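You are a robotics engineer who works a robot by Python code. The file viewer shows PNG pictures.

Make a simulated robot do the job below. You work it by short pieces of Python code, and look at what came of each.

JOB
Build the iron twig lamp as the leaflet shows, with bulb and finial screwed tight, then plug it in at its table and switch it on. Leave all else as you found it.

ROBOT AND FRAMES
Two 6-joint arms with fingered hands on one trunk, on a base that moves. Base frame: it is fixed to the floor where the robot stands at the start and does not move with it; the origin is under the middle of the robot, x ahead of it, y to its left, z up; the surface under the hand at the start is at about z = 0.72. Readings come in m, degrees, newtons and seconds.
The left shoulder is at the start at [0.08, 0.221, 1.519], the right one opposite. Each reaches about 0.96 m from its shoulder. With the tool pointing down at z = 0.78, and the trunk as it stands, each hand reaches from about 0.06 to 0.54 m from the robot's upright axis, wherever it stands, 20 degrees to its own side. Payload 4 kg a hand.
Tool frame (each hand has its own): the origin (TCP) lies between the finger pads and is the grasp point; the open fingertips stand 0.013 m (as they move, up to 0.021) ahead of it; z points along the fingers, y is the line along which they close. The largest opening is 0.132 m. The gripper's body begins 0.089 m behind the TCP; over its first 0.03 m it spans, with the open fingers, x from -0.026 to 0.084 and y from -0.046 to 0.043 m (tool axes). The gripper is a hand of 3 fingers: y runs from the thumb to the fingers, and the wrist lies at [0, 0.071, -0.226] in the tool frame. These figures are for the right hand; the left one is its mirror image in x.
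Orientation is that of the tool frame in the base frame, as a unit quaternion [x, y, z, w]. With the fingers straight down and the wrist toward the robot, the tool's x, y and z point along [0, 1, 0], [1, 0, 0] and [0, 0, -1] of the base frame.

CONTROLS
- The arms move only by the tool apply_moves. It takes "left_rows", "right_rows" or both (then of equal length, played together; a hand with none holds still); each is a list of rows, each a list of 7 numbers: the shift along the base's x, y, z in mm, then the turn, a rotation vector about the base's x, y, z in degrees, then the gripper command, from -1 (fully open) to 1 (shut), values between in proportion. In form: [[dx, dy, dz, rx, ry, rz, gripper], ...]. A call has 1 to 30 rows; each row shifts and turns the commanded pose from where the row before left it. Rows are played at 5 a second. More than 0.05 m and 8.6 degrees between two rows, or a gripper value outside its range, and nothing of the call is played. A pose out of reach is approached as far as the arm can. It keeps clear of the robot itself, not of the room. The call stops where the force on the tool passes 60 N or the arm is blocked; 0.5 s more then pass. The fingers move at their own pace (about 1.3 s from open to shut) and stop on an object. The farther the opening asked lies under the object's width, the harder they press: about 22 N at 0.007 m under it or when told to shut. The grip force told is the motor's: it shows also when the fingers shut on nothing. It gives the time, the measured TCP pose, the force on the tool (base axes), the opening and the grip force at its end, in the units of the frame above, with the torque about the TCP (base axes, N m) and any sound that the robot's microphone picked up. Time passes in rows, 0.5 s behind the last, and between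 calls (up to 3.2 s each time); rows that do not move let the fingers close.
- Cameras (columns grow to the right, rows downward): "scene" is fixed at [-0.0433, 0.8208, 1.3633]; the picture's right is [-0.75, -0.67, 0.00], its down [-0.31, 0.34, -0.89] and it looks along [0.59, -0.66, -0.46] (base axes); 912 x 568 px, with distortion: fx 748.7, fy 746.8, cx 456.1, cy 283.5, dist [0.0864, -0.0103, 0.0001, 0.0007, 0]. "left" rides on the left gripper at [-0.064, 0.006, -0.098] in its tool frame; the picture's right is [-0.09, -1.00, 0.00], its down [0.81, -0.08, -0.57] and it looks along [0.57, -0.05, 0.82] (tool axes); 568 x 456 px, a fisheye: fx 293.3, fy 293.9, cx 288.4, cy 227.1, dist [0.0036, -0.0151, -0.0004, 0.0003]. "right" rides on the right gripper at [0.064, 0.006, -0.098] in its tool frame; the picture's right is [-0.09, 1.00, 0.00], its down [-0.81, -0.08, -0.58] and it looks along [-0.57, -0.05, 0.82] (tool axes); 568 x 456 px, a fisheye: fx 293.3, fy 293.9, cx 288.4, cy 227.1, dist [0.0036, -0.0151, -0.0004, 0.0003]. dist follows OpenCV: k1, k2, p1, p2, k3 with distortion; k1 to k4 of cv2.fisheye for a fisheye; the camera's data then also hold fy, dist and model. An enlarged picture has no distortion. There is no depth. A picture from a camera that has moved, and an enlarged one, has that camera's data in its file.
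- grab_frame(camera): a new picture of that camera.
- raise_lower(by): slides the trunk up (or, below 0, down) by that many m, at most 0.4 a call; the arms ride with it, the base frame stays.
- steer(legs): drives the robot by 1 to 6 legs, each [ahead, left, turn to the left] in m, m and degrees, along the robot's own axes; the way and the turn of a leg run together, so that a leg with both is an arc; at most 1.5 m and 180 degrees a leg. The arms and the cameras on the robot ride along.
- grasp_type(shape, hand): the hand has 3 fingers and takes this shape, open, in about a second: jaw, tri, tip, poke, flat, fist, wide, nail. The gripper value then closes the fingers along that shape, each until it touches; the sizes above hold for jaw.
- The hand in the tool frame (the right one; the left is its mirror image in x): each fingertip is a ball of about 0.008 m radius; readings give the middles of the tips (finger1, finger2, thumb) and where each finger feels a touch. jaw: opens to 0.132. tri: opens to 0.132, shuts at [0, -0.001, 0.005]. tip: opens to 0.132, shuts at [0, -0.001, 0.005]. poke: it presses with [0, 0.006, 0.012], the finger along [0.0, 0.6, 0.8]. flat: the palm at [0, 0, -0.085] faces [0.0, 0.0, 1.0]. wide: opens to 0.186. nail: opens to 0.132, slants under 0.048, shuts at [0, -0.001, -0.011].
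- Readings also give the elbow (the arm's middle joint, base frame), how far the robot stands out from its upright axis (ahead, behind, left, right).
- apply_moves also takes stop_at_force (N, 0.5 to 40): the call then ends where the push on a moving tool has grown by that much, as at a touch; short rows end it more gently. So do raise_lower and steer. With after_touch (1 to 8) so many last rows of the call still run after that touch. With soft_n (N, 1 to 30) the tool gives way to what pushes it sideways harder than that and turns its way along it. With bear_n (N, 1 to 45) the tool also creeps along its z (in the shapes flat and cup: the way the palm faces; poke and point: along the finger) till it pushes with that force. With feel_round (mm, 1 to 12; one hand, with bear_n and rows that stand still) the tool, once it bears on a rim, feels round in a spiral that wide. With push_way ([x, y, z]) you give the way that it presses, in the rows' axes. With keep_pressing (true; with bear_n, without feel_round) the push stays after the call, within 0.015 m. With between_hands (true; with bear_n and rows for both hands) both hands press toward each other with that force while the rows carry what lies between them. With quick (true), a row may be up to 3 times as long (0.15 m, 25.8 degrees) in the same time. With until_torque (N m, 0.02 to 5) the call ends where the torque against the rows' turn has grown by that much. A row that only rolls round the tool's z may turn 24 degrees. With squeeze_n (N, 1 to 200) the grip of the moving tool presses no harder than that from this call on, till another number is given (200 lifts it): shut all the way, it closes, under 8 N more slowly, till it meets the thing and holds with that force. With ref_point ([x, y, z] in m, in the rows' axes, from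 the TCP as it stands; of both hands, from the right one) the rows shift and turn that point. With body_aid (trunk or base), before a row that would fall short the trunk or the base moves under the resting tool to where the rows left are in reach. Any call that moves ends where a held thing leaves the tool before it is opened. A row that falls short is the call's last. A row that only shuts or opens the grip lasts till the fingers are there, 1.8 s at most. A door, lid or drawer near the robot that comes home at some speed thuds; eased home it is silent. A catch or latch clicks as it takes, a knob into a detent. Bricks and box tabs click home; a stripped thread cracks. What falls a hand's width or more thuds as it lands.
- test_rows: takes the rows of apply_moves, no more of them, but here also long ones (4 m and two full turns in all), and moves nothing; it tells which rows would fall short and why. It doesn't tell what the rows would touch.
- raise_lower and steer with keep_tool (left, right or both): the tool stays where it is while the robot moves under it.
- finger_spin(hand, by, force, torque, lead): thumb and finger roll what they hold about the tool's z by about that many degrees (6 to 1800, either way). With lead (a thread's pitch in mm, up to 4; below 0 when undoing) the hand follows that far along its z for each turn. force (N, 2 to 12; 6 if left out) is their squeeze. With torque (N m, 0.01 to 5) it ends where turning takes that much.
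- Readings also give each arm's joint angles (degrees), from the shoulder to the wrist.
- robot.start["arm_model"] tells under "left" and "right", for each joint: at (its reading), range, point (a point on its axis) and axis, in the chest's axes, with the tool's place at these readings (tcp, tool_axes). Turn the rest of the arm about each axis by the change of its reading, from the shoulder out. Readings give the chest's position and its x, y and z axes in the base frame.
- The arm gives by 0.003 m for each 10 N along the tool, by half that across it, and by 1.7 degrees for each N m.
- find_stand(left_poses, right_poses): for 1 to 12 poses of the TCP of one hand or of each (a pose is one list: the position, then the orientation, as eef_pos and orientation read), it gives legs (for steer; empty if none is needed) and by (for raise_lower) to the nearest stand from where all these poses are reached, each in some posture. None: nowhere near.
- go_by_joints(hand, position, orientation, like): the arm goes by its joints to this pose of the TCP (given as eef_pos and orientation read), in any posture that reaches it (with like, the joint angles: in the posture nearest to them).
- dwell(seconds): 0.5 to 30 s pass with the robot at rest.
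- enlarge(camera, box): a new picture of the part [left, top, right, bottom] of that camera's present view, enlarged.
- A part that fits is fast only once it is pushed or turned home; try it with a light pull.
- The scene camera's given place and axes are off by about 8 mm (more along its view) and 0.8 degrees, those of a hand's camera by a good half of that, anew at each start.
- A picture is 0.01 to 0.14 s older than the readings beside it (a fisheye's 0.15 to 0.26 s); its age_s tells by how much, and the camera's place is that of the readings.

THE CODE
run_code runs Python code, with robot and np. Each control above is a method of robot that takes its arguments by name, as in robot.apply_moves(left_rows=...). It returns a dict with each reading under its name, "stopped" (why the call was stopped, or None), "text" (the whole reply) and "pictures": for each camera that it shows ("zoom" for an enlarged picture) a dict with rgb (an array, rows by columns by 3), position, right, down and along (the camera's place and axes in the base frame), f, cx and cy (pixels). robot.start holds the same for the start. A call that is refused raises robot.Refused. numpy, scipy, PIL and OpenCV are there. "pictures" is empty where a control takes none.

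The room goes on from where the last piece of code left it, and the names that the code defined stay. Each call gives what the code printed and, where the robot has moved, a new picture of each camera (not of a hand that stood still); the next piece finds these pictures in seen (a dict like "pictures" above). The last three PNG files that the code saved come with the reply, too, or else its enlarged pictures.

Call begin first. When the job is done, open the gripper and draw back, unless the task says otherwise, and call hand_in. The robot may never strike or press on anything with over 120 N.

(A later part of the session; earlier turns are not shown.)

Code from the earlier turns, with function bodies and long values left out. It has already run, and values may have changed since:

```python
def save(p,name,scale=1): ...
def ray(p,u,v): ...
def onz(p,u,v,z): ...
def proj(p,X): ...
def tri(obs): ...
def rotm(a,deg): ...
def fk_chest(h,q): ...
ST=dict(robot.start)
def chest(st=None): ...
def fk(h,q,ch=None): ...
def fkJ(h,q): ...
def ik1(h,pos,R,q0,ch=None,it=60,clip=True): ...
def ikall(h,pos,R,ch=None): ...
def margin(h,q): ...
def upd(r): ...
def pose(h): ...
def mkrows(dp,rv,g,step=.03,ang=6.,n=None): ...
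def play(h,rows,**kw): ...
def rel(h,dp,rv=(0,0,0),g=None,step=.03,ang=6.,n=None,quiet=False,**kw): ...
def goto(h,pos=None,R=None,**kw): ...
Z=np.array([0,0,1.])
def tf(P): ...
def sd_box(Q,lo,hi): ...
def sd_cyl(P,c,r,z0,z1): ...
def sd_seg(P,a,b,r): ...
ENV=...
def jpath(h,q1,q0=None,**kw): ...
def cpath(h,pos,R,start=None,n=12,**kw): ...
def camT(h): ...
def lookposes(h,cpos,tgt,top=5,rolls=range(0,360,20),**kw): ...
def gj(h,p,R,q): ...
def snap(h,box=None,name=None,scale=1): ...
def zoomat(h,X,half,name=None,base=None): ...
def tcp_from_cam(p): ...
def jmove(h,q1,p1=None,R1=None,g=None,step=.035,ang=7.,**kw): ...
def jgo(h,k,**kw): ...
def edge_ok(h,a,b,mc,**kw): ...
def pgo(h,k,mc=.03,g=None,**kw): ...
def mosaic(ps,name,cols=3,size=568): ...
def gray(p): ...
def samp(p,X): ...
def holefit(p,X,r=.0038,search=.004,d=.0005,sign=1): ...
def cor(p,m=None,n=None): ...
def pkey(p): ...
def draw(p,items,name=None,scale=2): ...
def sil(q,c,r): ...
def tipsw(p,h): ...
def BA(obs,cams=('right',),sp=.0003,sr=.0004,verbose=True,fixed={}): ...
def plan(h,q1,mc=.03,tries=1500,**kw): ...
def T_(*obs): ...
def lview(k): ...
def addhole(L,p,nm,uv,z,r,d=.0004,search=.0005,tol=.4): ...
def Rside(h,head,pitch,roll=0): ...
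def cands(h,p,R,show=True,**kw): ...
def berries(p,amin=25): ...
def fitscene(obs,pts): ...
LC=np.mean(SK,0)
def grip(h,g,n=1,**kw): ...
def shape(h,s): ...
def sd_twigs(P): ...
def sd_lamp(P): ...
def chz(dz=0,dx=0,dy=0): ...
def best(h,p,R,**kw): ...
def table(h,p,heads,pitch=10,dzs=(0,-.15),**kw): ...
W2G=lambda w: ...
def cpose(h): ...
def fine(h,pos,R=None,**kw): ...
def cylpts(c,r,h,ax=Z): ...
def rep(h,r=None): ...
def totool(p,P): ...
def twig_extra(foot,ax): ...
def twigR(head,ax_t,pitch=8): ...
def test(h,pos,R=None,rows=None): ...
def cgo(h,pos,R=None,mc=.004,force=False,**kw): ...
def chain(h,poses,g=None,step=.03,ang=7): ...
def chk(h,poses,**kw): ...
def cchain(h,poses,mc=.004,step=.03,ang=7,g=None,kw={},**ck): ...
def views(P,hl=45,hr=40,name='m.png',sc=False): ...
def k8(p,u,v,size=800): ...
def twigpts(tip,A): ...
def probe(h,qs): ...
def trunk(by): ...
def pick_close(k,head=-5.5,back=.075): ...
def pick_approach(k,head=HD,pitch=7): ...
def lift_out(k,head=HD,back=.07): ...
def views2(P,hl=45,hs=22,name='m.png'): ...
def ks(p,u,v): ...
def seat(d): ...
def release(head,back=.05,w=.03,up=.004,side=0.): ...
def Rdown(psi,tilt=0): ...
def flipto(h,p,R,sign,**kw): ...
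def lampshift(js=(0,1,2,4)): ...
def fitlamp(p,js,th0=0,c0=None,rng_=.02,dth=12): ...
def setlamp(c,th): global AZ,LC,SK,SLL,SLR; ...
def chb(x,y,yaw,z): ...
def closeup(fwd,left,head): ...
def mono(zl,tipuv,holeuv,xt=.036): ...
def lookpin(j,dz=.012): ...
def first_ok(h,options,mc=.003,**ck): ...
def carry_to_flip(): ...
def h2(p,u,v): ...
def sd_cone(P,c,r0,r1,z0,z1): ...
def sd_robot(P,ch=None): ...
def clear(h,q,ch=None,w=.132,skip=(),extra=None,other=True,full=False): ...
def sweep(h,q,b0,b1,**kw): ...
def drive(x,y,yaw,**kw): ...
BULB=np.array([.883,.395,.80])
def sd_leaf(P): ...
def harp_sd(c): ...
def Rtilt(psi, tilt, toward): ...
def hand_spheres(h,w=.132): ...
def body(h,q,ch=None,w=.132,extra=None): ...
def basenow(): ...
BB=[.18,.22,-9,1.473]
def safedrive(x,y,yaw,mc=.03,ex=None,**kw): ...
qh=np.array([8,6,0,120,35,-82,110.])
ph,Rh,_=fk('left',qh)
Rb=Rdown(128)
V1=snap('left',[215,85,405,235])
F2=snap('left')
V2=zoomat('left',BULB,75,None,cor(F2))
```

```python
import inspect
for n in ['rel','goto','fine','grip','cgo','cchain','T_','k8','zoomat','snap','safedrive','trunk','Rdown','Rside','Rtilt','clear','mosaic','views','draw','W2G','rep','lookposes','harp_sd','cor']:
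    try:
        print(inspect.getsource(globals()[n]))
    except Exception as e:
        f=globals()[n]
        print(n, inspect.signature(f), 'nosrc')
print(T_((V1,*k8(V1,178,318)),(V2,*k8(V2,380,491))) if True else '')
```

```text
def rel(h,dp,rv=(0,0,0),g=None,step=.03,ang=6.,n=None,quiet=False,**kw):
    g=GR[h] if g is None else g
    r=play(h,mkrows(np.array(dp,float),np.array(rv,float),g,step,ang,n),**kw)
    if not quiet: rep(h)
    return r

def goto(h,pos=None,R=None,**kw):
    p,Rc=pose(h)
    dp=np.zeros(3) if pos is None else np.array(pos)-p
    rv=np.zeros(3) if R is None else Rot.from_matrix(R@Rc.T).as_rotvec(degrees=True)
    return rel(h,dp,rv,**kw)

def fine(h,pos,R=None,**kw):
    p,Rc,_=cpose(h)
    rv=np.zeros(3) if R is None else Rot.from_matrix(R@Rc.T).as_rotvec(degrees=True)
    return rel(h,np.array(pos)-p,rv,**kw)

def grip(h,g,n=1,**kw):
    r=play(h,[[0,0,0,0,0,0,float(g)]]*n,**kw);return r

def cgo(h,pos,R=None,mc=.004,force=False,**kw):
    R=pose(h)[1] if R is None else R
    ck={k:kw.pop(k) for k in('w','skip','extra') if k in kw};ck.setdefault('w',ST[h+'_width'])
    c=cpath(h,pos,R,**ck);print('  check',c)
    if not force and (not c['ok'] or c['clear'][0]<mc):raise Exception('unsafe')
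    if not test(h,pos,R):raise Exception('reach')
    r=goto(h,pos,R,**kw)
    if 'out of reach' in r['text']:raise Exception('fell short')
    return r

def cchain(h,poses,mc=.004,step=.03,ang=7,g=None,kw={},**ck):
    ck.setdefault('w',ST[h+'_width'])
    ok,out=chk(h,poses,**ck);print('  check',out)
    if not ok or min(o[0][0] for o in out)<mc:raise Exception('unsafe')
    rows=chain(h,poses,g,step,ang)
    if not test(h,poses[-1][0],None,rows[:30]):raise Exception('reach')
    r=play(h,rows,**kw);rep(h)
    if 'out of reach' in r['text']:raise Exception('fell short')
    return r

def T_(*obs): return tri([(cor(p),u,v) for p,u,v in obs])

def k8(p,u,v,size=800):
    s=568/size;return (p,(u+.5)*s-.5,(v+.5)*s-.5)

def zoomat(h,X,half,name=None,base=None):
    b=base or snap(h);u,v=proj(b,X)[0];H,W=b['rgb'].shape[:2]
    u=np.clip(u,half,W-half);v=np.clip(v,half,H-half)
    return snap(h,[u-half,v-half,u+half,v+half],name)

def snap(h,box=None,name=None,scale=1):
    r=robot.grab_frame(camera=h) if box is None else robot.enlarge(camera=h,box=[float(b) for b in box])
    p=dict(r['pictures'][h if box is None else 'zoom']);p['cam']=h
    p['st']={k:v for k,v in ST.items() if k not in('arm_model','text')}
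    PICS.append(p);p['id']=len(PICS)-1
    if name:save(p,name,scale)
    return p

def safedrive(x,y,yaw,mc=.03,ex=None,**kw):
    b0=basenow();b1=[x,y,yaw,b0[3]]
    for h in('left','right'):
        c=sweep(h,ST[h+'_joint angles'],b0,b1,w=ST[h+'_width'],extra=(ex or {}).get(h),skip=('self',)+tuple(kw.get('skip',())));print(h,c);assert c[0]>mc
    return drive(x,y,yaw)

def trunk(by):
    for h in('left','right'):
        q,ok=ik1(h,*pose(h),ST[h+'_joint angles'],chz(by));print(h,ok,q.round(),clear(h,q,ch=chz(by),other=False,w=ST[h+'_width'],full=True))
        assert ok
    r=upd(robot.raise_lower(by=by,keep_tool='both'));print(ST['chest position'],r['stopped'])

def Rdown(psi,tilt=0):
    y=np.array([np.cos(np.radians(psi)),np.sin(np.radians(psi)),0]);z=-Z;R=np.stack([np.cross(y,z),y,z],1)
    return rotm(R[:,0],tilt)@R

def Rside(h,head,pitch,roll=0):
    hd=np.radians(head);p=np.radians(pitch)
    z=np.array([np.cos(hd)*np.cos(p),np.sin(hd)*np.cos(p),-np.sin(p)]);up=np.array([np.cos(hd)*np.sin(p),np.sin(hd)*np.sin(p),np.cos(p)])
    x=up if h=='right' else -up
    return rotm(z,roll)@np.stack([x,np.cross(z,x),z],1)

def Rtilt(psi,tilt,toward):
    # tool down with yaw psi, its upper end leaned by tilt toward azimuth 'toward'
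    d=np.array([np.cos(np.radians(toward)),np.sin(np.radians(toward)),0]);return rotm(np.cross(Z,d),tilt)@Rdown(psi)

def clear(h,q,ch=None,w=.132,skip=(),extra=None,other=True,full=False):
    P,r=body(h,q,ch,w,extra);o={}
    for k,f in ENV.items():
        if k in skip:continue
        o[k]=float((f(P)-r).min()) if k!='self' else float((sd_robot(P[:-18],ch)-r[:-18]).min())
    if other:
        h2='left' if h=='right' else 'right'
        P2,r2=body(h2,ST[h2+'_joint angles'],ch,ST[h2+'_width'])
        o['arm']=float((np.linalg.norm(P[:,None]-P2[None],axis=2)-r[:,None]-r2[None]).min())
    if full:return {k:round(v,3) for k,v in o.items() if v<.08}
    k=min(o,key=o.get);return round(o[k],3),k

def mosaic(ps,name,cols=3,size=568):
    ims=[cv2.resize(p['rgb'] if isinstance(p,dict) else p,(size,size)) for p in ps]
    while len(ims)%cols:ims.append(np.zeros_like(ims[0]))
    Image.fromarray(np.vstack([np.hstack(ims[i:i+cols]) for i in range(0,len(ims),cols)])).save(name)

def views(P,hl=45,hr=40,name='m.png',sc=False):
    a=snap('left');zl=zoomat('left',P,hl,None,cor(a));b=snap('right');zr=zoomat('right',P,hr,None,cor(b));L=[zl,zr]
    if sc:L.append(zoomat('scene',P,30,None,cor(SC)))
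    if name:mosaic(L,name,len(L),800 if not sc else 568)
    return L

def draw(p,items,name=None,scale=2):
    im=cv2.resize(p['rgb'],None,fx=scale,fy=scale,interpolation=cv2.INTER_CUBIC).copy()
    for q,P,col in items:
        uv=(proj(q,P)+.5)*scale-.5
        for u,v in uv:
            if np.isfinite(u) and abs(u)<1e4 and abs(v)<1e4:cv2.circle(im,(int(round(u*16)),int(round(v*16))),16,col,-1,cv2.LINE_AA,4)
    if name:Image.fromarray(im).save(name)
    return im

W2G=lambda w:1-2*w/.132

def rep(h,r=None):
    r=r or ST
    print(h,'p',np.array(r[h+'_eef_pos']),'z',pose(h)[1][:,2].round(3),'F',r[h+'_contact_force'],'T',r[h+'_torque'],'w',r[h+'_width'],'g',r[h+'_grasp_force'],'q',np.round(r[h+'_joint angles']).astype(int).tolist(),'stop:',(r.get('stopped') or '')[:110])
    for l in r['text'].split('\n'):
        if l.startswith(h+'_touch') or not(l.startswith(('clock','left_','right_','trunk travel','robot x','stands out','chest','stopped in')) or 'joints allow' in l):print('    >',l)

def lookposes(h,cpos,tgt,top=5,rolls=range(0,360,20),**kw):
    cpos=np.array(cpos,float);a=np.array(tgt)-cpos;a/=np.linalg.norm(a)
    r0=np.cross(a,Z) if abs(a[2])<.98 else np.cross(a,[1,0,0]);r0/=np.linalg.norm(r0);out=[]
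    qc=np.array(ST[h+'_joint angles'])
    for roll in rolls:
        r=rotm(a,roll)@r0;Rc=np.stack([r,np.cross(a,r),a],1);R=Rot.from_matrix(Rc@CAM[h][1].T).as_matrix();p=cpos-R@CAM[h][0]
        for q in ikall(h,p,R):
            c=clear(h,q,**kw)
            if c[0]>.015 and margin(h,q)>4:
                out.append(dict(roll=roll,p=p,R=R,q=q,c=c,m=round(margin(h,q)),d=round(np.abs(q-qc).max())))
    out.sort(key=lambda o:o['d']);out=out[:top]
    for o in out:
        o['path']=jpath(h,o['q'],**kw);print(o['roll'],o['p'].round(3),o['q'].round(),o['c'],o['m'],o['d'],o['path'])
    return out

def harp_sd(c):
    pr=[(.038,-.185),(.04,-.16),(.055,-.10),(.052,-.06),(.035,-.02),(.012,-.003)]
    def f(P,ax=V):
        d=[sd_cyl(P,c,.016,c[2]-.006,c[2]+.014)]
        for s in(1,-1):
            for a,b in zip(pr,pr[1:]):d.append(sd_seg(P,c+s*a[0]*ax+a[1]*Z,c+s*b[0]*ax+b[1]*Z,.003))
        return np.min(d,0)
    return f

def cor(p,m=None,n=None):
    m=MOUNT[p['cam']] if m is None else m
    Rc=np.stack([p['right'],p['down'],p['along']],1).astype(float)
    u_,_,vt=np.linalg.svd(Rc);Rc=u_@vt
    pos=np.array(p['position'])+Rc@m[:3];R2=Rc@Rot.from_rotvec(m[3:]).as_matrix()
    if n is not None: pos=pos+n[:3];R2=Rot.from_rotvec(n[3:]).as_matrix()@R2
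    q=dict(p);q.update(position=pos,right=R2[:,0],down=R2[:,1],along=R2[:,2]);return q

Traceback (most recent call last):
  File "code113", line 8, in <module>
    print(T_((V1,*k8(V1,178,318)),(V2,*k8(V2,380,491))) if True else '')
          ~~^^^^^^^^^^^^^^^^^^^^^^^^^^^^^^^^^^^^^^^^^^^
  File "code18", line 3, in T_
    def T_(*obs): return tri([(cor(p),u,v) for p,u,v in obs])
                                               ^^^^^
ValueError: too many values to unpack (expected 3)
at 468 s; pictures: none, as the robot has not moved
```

```python
print(T_(k8(V1,178,318),k8(V2,380,491)))
print(T_(k8(V1,336,434),k8(V2,638,665)))
a=snap('left',name='a.png',scale=2)
mosaic([V1,V2],'m.png',2,800)
rep('left')
print(V1['position'],V1['f'],V2['position'],V2['f'])
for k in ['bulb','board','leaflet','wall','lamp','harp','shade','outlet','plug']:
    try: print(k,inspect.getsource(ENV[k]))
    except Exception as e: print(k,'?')
```

```text
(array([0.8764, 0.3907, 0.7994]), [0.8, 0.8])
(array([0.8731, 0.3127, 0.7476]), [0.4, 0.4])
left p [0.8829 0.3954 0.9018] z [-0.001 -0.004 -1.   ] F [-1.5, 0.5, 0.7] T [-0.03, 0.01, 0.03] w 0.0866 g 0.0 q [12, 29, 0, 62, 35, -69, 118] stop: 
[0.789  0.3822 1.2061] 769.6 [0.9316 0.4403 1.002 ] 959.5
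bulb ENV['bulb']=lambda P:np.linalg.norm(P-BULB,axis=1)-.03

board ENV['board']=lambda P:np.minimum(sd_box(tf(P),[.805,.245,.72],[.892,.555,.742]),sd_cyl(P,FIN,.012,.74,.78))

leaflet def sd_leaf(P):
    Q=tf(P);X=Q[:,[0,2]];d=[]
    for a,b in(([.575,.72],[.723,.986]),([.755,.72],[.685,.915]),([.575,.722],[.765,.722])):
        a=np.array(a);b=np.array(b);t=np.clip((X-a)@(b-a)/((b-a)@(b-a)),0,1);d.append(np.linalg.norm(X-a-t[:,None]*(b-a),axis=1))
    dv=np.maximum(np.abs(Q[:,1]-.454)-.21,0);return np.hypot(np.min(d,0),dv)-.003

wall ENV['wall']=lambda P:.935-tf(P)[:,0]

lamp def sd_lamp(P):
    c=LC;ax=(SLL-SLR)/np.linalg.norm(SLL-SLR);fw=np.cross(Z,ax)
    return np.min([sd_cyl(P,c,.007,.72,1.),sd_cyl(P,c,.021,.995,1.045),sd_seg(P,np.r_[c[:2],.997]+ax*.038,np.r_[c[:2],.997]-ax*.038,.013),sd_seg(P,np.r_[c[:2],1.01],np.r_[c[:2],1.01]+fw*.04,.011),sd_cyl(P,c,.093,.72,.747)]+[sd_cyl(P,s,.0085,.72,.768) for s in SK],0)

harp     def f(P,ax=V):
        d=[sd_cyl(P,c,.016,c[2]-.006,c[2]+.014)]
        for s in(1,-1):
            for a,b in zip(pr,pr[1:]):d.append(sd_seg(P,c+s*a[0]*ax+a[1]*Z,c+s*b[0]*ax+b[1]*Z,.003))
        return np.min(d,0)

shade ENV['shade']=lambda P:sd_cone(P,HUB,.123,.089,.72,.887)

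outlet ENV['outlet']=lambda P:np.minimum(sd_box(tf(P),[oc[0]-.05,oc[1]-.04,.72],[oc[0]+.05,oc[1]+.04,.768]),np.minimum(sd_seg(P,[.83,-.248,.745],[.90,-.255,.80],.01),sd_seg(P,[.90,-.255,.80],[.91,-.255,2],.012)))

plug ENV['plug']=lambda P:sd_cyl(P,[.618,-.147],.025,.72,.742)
at 468 s; pictures: a.png, m.png
```

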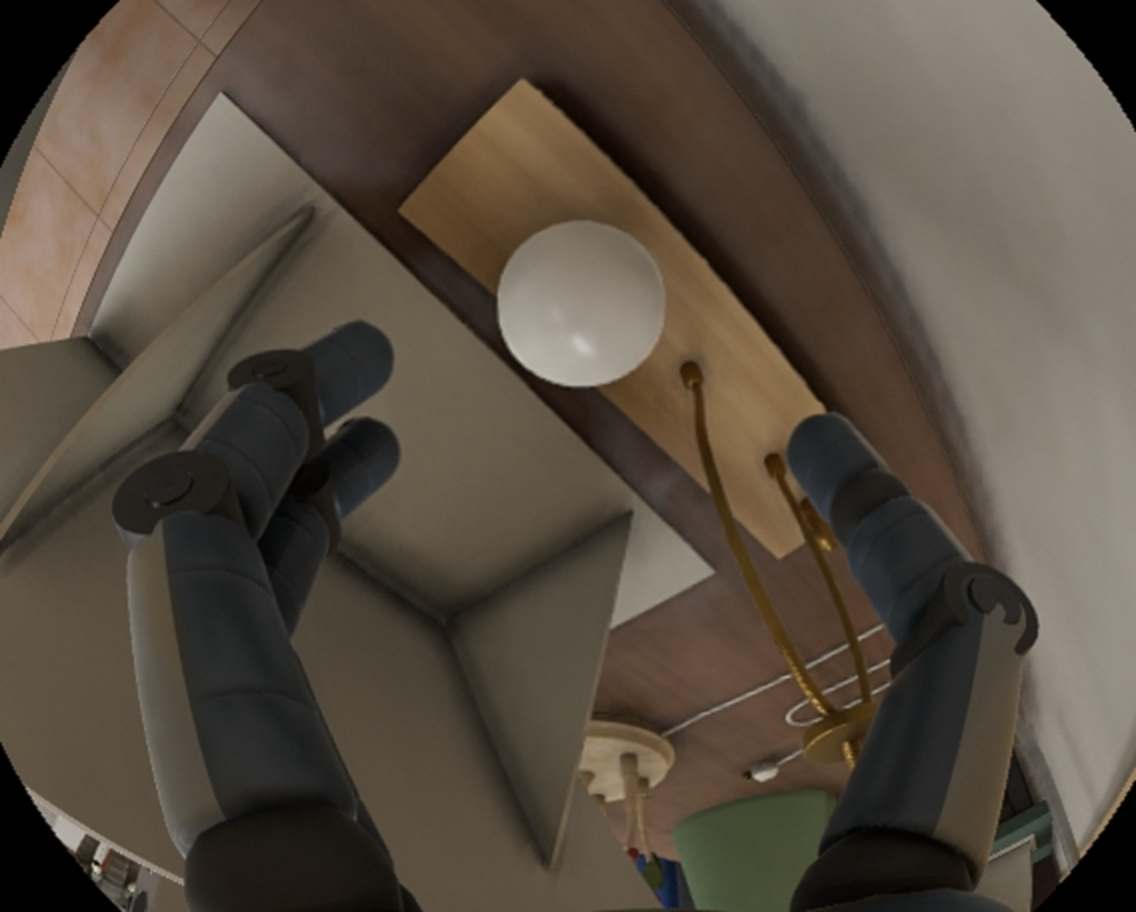

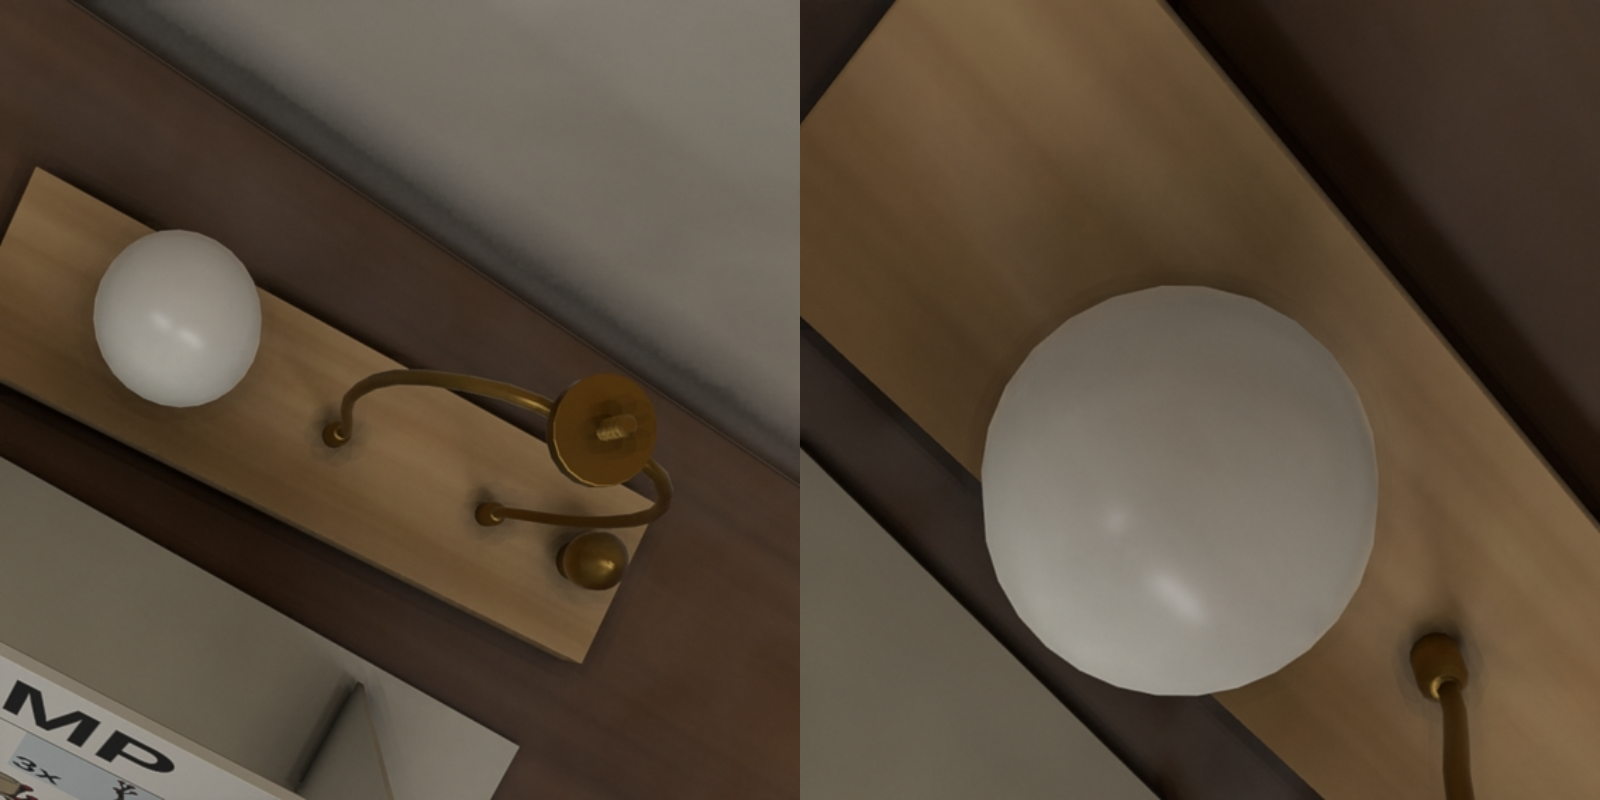

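```python
BULB=np.array([.8764,.3907,.7994])
print({k:ST[k] for k in ST if k.startswith('left_')})
cgo('left',[BULB[0],BULB[1],.86],Rb,skip=('bulb',))
a=snap('left',name='a.png',scale=2);V3=zoomat('left',BULB,85,None,cor(a))
th=np.linspace(0,2*np.pi,60)
def sphsil(p,c,r):
    d=c-p['position'];D=np.linalg.norm(d);d=d/D;e=np.cross(d,Z);e/=np.linalg.norm(e);f=np.cross(d,e)
    return c-d*r*r/D+r*np.sqrt(1-(r/D)**2)*(np.cos(th)[:,None]*e+np.sin(th)[:,None]*f)
mosaic([draw(v,[(cor(v),sphsil(cor(v),BULB,.0315),(255,0,0))]) for v in(V1,V2,V3)],'m.png',3,650)
```

```text
{'left_eef_pos': [0.8829, 0.3954, 0.9018], 'left_orientation': [-0.323, 0.946, -0.002, -0.001], 'left_contact_force': [-1.5, 0.5, 0.7], 'left_torque': [-0.03, 0.01, 0.03], 'left_width': 0.0866, 'left_grasp_force': 0.0, 'left_shape': 'tip', 'left_fingertips': [[-0.0122, 0.0508, 0.0056], [0.012, 0.0515, 0.0062], [0.0003, -0.0506, 0.004]], 'left_joint angles': [11.9, 28.9, 0.0, 61.6, 34.6, -68.8, 118.4], 'left_elbow': [0.4947, 0.4327, 1.1655], 'left_mean force': [0.06, -0.05, -0.17], 'left_touch': [[-0.0108, 0.0065, 0.0027], [0.0101, 0.0048, 0.0052], [-0.0002, -0.0052, 0.0035]]}
  check {'ok': True, 'clear': (0.022, 'harp'), 'margin': np.float64(47.3), 'jump': 2, 'q': array([ 11.2,  29.7,   0. ,  52.8,  36.2, -61.9, 114.3])}
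left p [0.877  0.3904 0.8594] z [ 0.003  0.003 -1.   ] F [0.1, 1.0, 0.0] T [0.0, -0.01, 0.03] w 0.0866 g 0.1 q [11, 28, 0, 55, 36, -62, 115] stop:
at 469 s; pictures: scene, left, a.png, m.png
```

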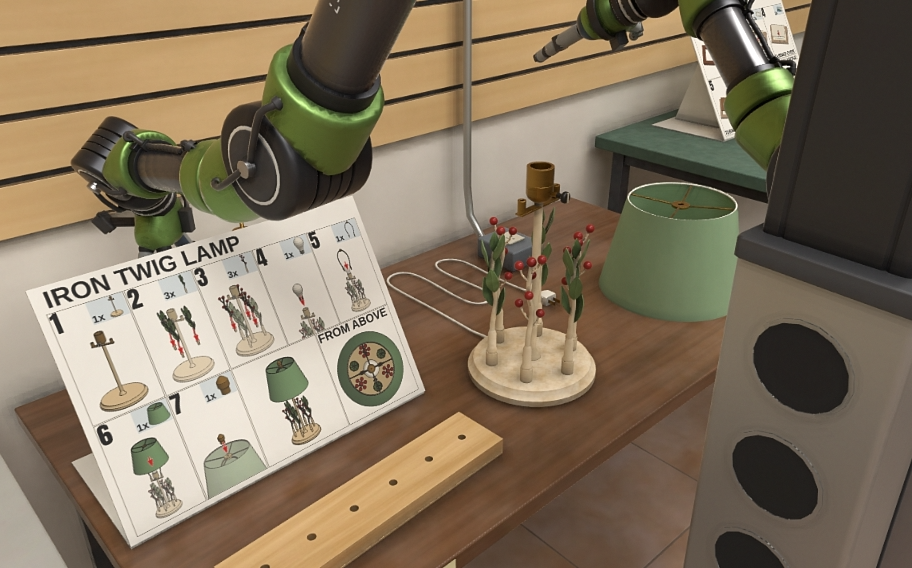

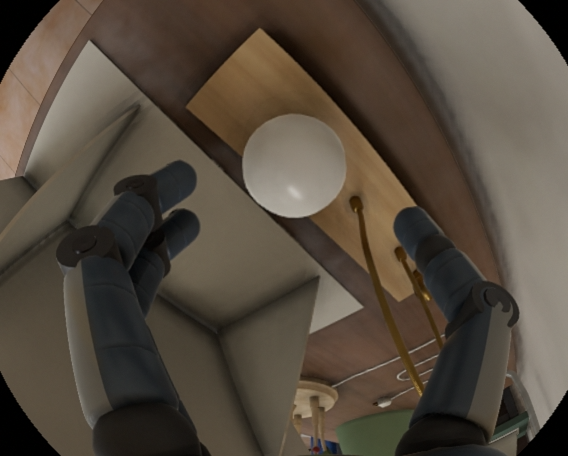

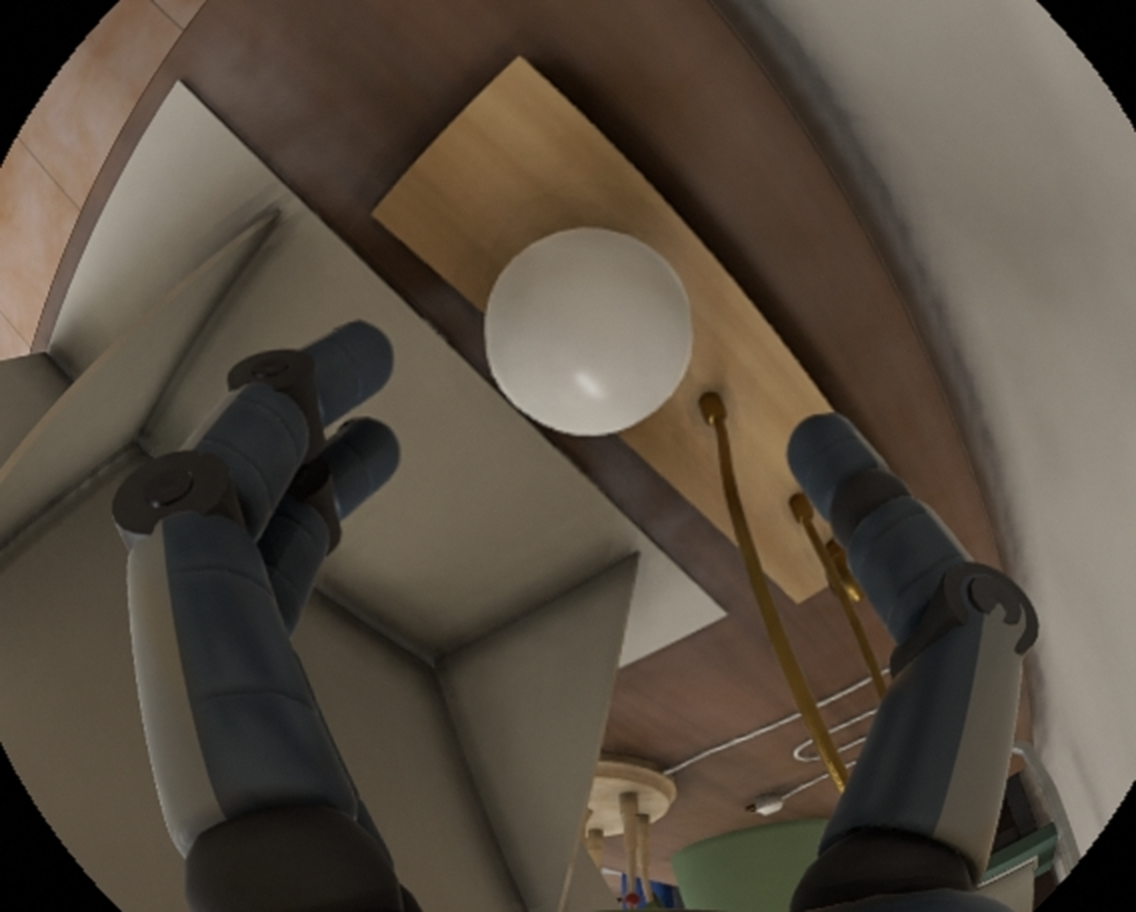

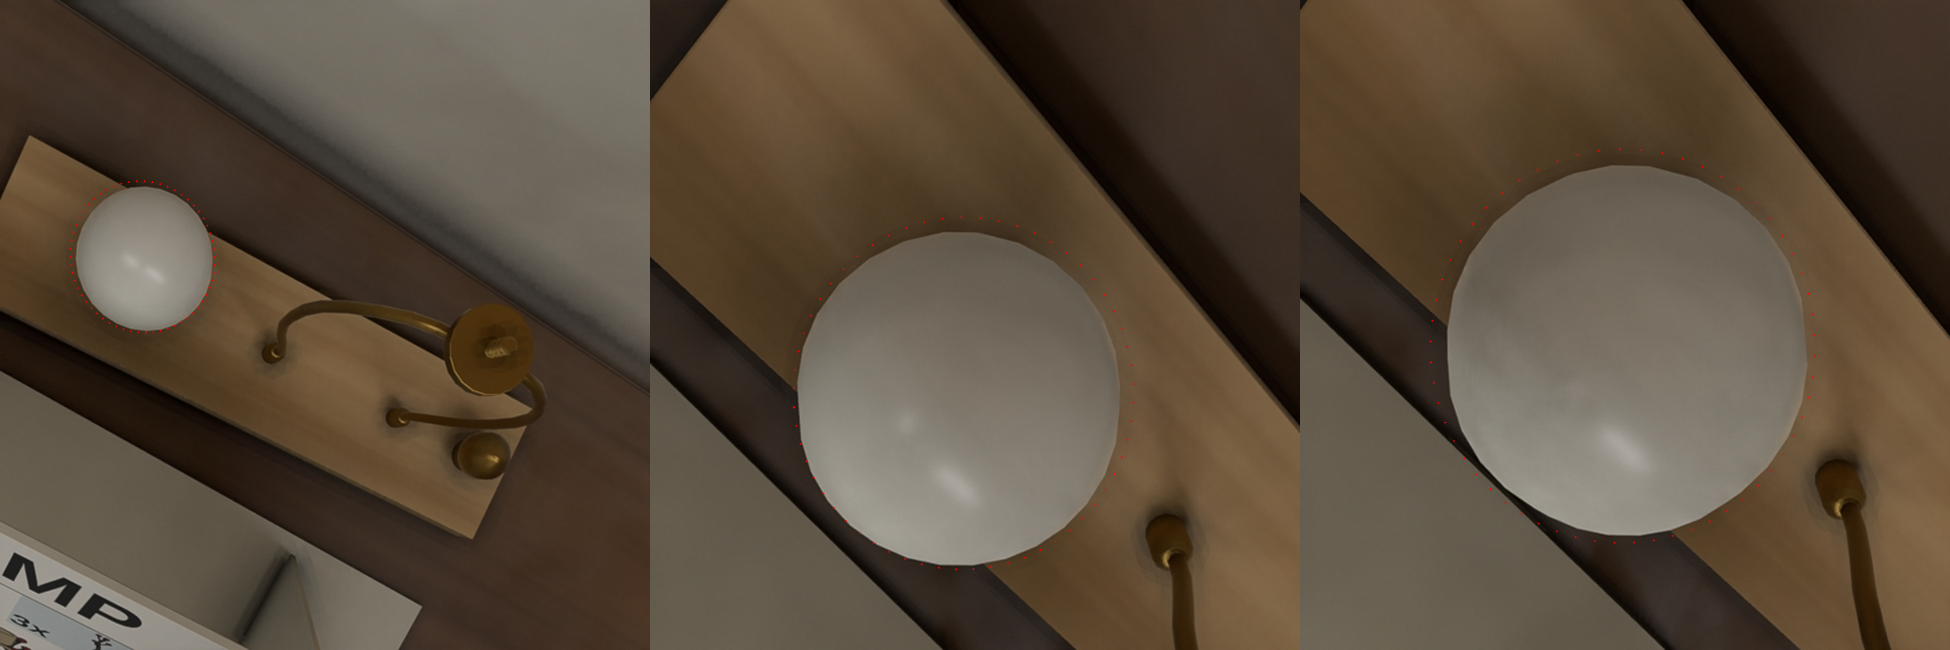

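```python
from scipy.optimize import least_squares
from scipy import ndimage as ndi
def bulbedge(p,c,r=.03):
    q=cor(p);uv=proj(q,c)[0];S=proj(q,sphsil(q,c,r));im=p['rgb'].astype(float);g=ndi.gaussian_filter(im[...,2],1)
    E=[]
    for s in S:
        t=np.linspace(.8,1.2,120);P=uv+t[:,None]*(s-uv);v=ndi.map_coordinates(g,[P[:,1],P[:,0]],order=1);k=np.argmin(np.gradient(v));E.append(P[k])
    return q,np.array(E)
def fitsph(obs,c0,r0=.03):
    D=[(q['position'],np.array([ray(q,u,v) for u,v in E])) for q,E in obs]
    def res(x):
        o=[]
        for pos,d in D:
            d=d.reshape(len(d),-1)[:,-3:];w=x[:3]-pos;o.append(np.linalg.norm(np.cross(d,w),axis=1)-x[3])
        return np.concatenate(o)*1000
    s=least_squares(res,np.r_[c0,r0],loss='soft_l1',f_scale=.3);return s.x,np.std(res(s.x))
print(ray(cor(V1),100,100))
obs=[bulbedge(v,BULB) for v in(V1,V2,V3)]
print(fitsph(obs,BULB))
for o in obs:
    D=[o];print(fitsph([obs[0],o],BULB))
```

```text
(array([0.7883, 0.3872, 1.2025]), array([ 0.3227,  0.0877, -0.9424]))
(array([0.876 , 0.3898, 0.7989, 0.0299]), np.float64(0.5792390870923017))
(array([0.7883, 0.3872, 1.2025, 0.    ]), np.float64(6.574405424312272e-07))
(array([0.8756, 0.3902, 0.8   , 0.0299]), np.float64(0.5157644547222306))
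(array([0.8763, 0.3896, 0.7985, 0.0299]), np.float64(0.16852812152160018))
at 469 s; pictures: none, as the robot has not moved
```

```python
BULB=np.array([.8761,.3898,.799])
tp=BULB+[0,0,.004]-Rb[:,1]*.001
cgo('left',tp+[0,0,.02],Rb,skip=('bulb',))
fine('left',tp,Rb,step=.01,stop_at_force=4)
fine('left',tp,Rb,step=.01)
print(cpose('left')[0],tp)
r=grip('left',1,1,squeeze_n=8);rep('left');print(ST['left_fingertips'],ST.get('left_touch'))
```

```text
check {'ok': True, 'clear': (0.018, 'harp'), 'margin': np.float64(39.0), 'jump': 3, 'q': array([ 11. ,  32.9,   0. ,  41. ,  39.4, -54.9, 108.2])}
left p [0.8774 0.3889 0.8226] z [-0.001  0.002 -1.   ] F [0.4, 0.4, -0.3] T [0.0, 0.0, -0.03] w 0.0866 g 0.0 q [11, 31, 0, 44, 39, -56, 109] stop: 
left p [0.8765 0.3907 0.8034] z [ 0.001  0.003 -1.   ] F [-0.2, 0.4, -0.6] T [0.01, 0.02, 0.02] w 0.0866 g 0.1 q [11, 34, 0, 36, 42, -52, 105] stop: 
left p [0.8768 0.3904 0.8015] z [ 0.001  0.003 -1.   ] F [-0.4, -1.0, 0.3] T [0.06, 0.0, -0.03] w 0.0866 g 0.0 q [11, 34, 0, 35, 42, -51, 104] stop: 
[0.8767 0.39   0.8025] [0.8767 0.389  0.803 ]
left p [0.8764 0.3906 0.8016] z [ 0.001  0.003 -1.   ] F [-0.2, 0.5, 0.3] T [0.03, -0.02, -0.02] w 0.0516 g 8.2 q [11, 34, 0, 36, 42, -52, 104] stop: 
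    > left_touch: [[-0.0105, 0.0296, 0.003], [0.0092, 0.0278, 0.0038], [0.0012, -0.0278, 0.002]]
[[-0.0116, 0.0341, 0.0057], [0.012, 0.0323, 0.0045], [-0.0002, -0.0344, 0.0033]] [[-0.0105, 0.0296, 0.003], [0.0092, 0.0278, 0.0038], [0.0012, -0.0278, 0.002]]
at 474 s; pictures: scene, left
```

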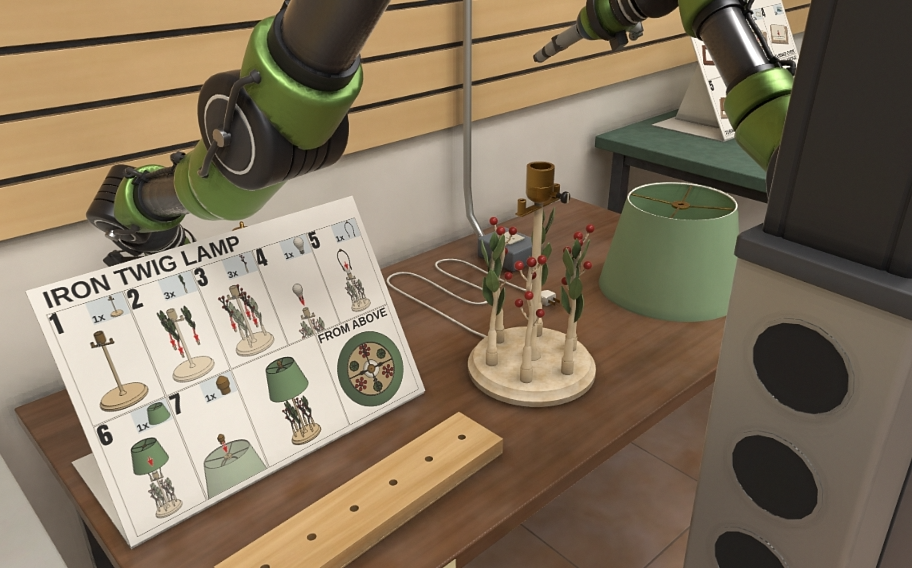

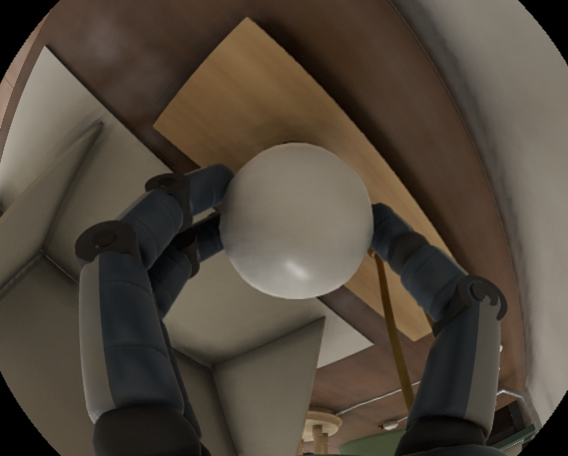

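```python
rel('left',[0,0,.012],step=.004,stop_at_force=5)
rel('left',[0,0,.03],step=.008,stop_at_force=5)
a=snap('left',name='a.png',scale=2)
```

```text
left p [0.8741 0.3899 0.8143] z [ 0.001  0.003 -1.   ] F [0.4, -0.1, -0.1] T [-0.01, 0.0, 0.01] w 0.0516 g 8.2 q [11, 32, 0, 41, 40, -54, 107] stop: 
    > left_touch: [[-0.0102, 0.0289, 0.0031], [0.0091, 0.0279, 0.003], [0.0009, -0.0273, 0.0017]]
left p [0.8742 0.3901 0.8428] z [ 0.001  0.003 -1.   ] F [0.8, -0.2, -0.1] T [0.0, -0.01, -0.01] w 0.0516 g 8.0 q [11, 29, 0, 51, 37, -60, 113] stop: 
    > left_touch: [[-0.0106, 0.0283, 0.0027], [0.0091, 0.028, 0.0038], [0.001, -0.0278, 0.0025]]
at 477 s; pictures: scene, left, a.png
```

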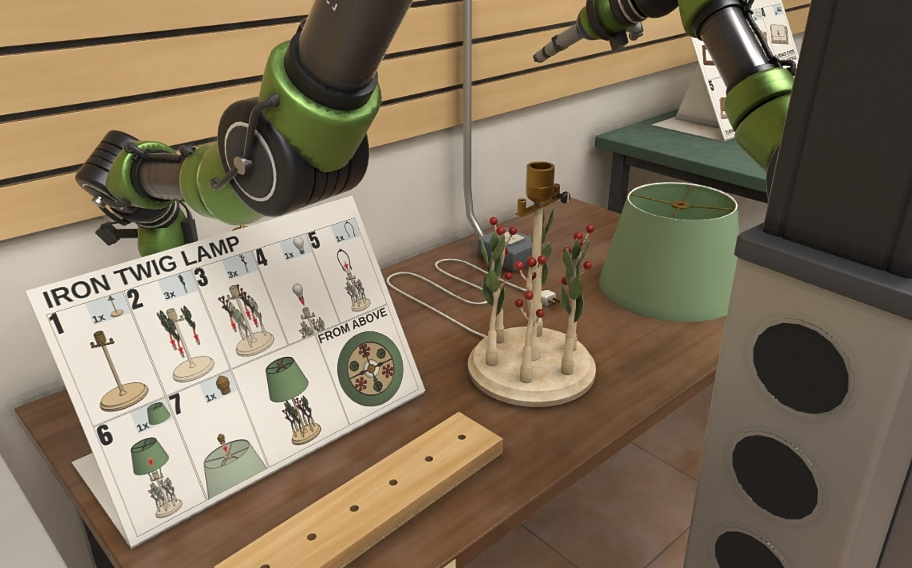

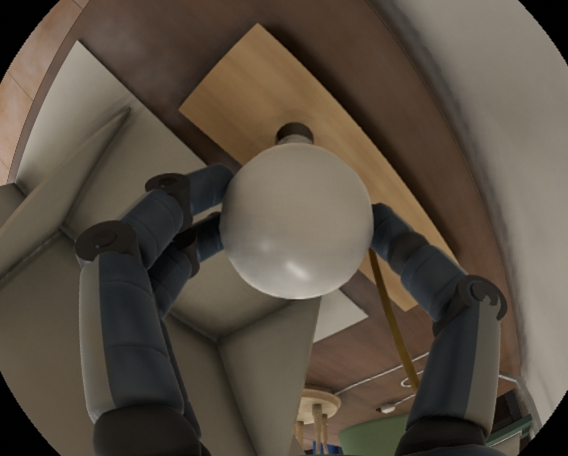

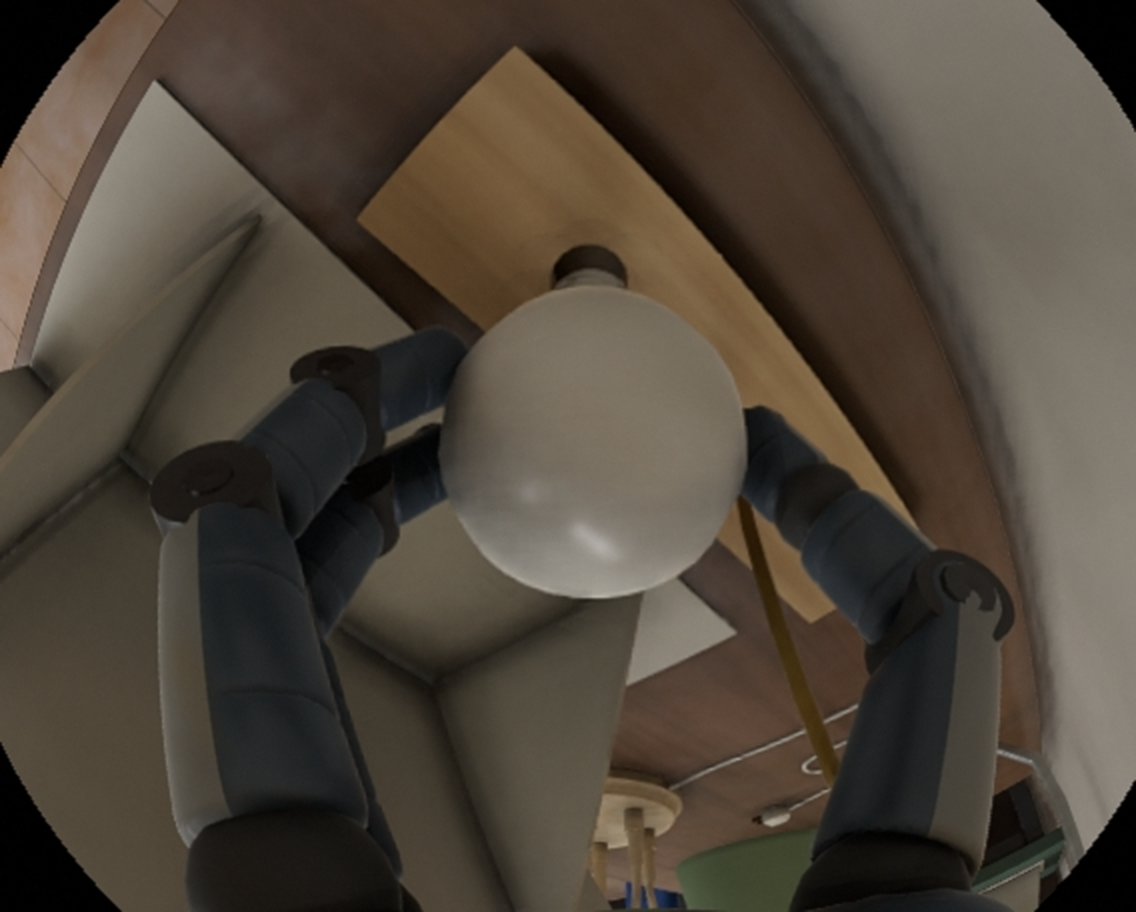

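```python
del ENV['bulb']
XB=[(np.array([0,0,.002]),.031),(np.array([0,0,.04]),.02),(np.array([0,0,.07]),.015)]
cgo('left',[.874,.39,1.0],Rb,step=.025)
```

```text
  check {'ok': True, 'clear': (0.019, 'harp'), 'margin': np.float64(33.0), 'jump': 3, 'q': array([ 11.1,  28.6,   0. ,  78.2,  31.7, -82. , 128.5])}
left p [0.8742 0.3897 1.0017] z [-0.005 -0.004 -1.   ] F [-0.3, -0.4, -1.2] T [-0.01, 0.02, 0.01] w 0.0513 g 7.5 q [11, 28, 0, 80, 32, -83, 129] stop: 
    > left_touch: [[-0.0105, 0.0294, 0.003], [0.0096, 0.0271, 0.0031], [0.0003, -0.0276, 0.002]]
at 479 s; pictures: scene, left
```

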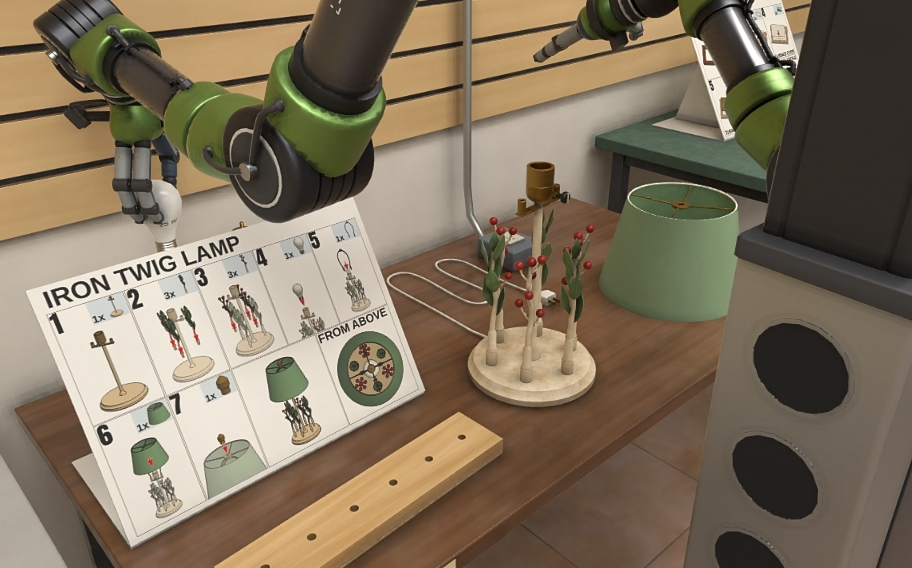

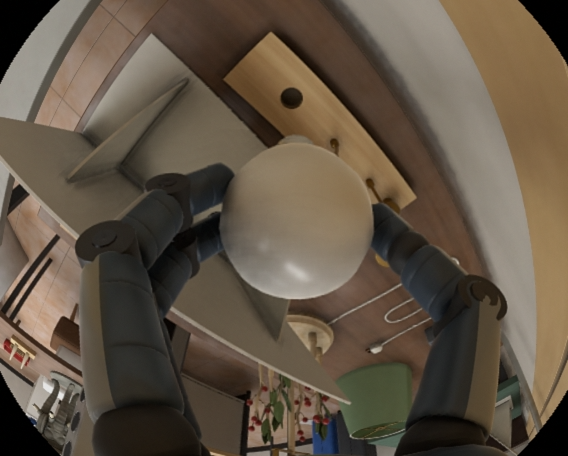

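```python
XB=np.array([[0,0,.002,.031],[0,0,.04,.02],[0,0,.07,.015]])
def psirange(h,p,ch,q0,psi0,w=.06,mm=4,skip=('lamp','self'),mc=.02):
    q,ok=ik1(h,p,Rdown(psi0),q0,ch)
    if not ok or margin(h,q)<mm:return None
    out=[]
    for s in(-1,1):
        qq=q.copy();ps=psi0;why=''
        while abs(ps-psi0)<200:
            q2,ok=ik1(h,p,Rdown(ps+5*s),qq,ch)
            if not ok or np.abs(q2-qq).max()>25:why='ik';break
            if margin(h,q2)<mm:why='lim';break
            if clear(h,q2,ch=ch,w=w,skip=skip,other=False)[0]<mc:why='col';break
            if (q2[1]<-20 if h=='left' else q2[1]>20):why='elb';break
            qq=q2;ps+=5*s
        out.append((ps,why,qq.round().astype(int).tolist()))
    return out,q.round()
q0=np.array(ST['left_joint angles'])
for b in[(0,0,0),(-.05,-.1,0),(-.1,-.1,0),(-.15,-.15,0),(0,-.1,0),(-.1,0,0),(-.1,0,-15),(-.1,-.2,0),(-.05,.1,-20)]:
  for zc in(1.575,):
    print(b,zc,psirange('left',np.r_[LC[:2],1.11],chb(*b,zc),q0,130))
print(chest())
```

```text
(0, 0, 0) 1.575 ([(75, 'lim', [-14, 17, 0, 98, 43, -109, 106]), (145, 'ik', [-20, 7, 0, 110, 10, -79, 167])], array([-18.,   8.,   0., 109.,  20., -83., 152.]))
(-0.05, -0.1, 0) 1.575 ([(85, 'lim', [-1, 20, 0, 93, 43, -110, 103]), (155, 'lim', [-7, 10, 0, 106, 12, -79, 164])], array([ -3.,  13.,   0., 103.,  28., -87., 139.]))
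(-0.1, -0.1, 0) 1.575 ([(80, 'lim', [-1, 29, 0, 79, 42, -109, 95]), (160, 'ik', [-7, 17, 0, 97, 9, -75, 168])], array([ -3.,  20.,   0.,  93.,  28., -84., 138.]))
(-0.15, -0.15, 0) 1.575 ([(75, 'lim', [4, 39, 0, 62, 40, -110, 83]), (165, 'ik', [-1, 24, 0, 87, 9, -72, 167])], array([  2.,  28.,   0.,  81.,  31., -83., 131.]))
(0, -0.1, 0) 1.575 ([(90, 'lim', [-1, 12, 0, 104, 43, -109, 109]), (155, 'lim', [-8, 3, 0, 115, 11, -80, 165])], array([ -4.,   6.,   0., 112.,  28., -88., 141.]))
(-0.1, 0, 0) 1.575 ([(65, 'lim', [-12, 34, 0, 71, 42, -110, 89]), (150, 'ik', [-17, 21, 0, 92, 9, -74, 168])], array([-14.,  22.,   0.,  89.,  22., -78., 147.]))
(-0.1, 0, -15) 1.575 ([(75, 'lim', [5, 22, 0, 89, 43, -110, 101]), (150, 'ik', [-1, 12, 0, 104, 9, -77, 167])], array([  2.,  14.,   0., 102.,  23., -83., 147.]))
(-0.1, -0.2, 0) 1.575 ([(90, 'lim', [9, 28, 0, 80, 42, -110, 95]), (170, 'ik', [4, 17, 0, 98, 9, -76, 167])], array([  8.,  21.,   0.,  92.,  33., -89., 128.]))
(-0.05, 0.1, -20) 1.575 ([(65, 'lim', [-2, 18, 0, 95, 43, -110, 104]), (135, 'lim', [-8, 9, 0, 109, 11, -79, 164])], array([ -7.,   9.,   0., 108.,  15., -80., 159.]))
(array([0.1713, 0.2198, 1.4731]), array([[ 0.9875,  0.1574,  0.0021],
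       [-0.1574,  0.9875, -0.0002],
       [-0.0021, -0.0002,  1.    ]]))
at 479 s; pictures: none, as the robot has not moved
```

```python
r=upd(robot.raise_lower(by=.09));print(ST['chest position'],r['stopped']);rep('left')
p=pose('left')[0]
cgo('left',[p[0]-.04,p[1],1.19],Rb,extra=XB,step=.025)
safedrive(-.05,-.1,0,ex={'left':XB});rep('left');rep('right')
```

```text
[0.1703, 0.2189, 1.5635] None
left p [0.8744 0.3905 1.0894] z [-0.004 -0.006 -1.   ] F [-0.2, -1.0, -0.3] T [-0.02, -0.03, -0.01] w 0.0513 g 8.1 q [11, 28, 0, 79, 32, -83, 129] stop: 
    > left_touch: [[-0.0095, 0.0291, 0.003], [0.0082, 0.0279, 0.0032], [0.0, -0.029, 0.0027]]
  check {'ok': True, 'clear': (0.041, 'wall'), 'margin': np.float64(17.5), 'jump': 2, 'q': array([ 11.4,  28.1,   0. ,  96.6,  31.8, -97.5, 137.7])}
left p [0.836  0.3893 1.1927] z [ 0.006  0.002 -1.   ] F [-0.1, 0.2, -0.6] T [-0.03, -0.01, -0.02] w 0.0512 g 7.9 q [11, 28, 0, 98, 32, -98, 138] stop: 
    > left_touch: [[-0.0096, 0.0284, 0.003], [0.0093, 0.0268, 0.0028], [-0.0004, -0.028, 0.0028]]
left (0.087, 'wall')
right (0.253, 'outlet')
drive None [-0.0277, -0.1139, -0.3] [-0.0211, -0.1145, 1.5629]
left p [0.6088 0.1562 1.191 ] z [ 0.004 -0.    -1.   ] F [0.4, 0.2, -0.6] T [-0.01, 0.02, 0.01] w 0.0509 g 7.7 q [11, 28, 0, 98, 32, -98, 138] stop: 
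    > left_touch: [[-0.0099, 0.0282, 0.0034], [0.0086, 0.0268, 0.0034], [-0.0003, -0.0277, 0.0023]]
right p [ 0.4817 -0.4685  1.2475] z [ 0.753 -0.485 -0.445] F [0.3, -0.8, -0.3] T [0.0, 0.0, 0.02] w 0.1319 g 0.0 q [21, -15, 0, 141, 30, -73, 70] stop:
at 485 s; pictures: scene, right, left
```

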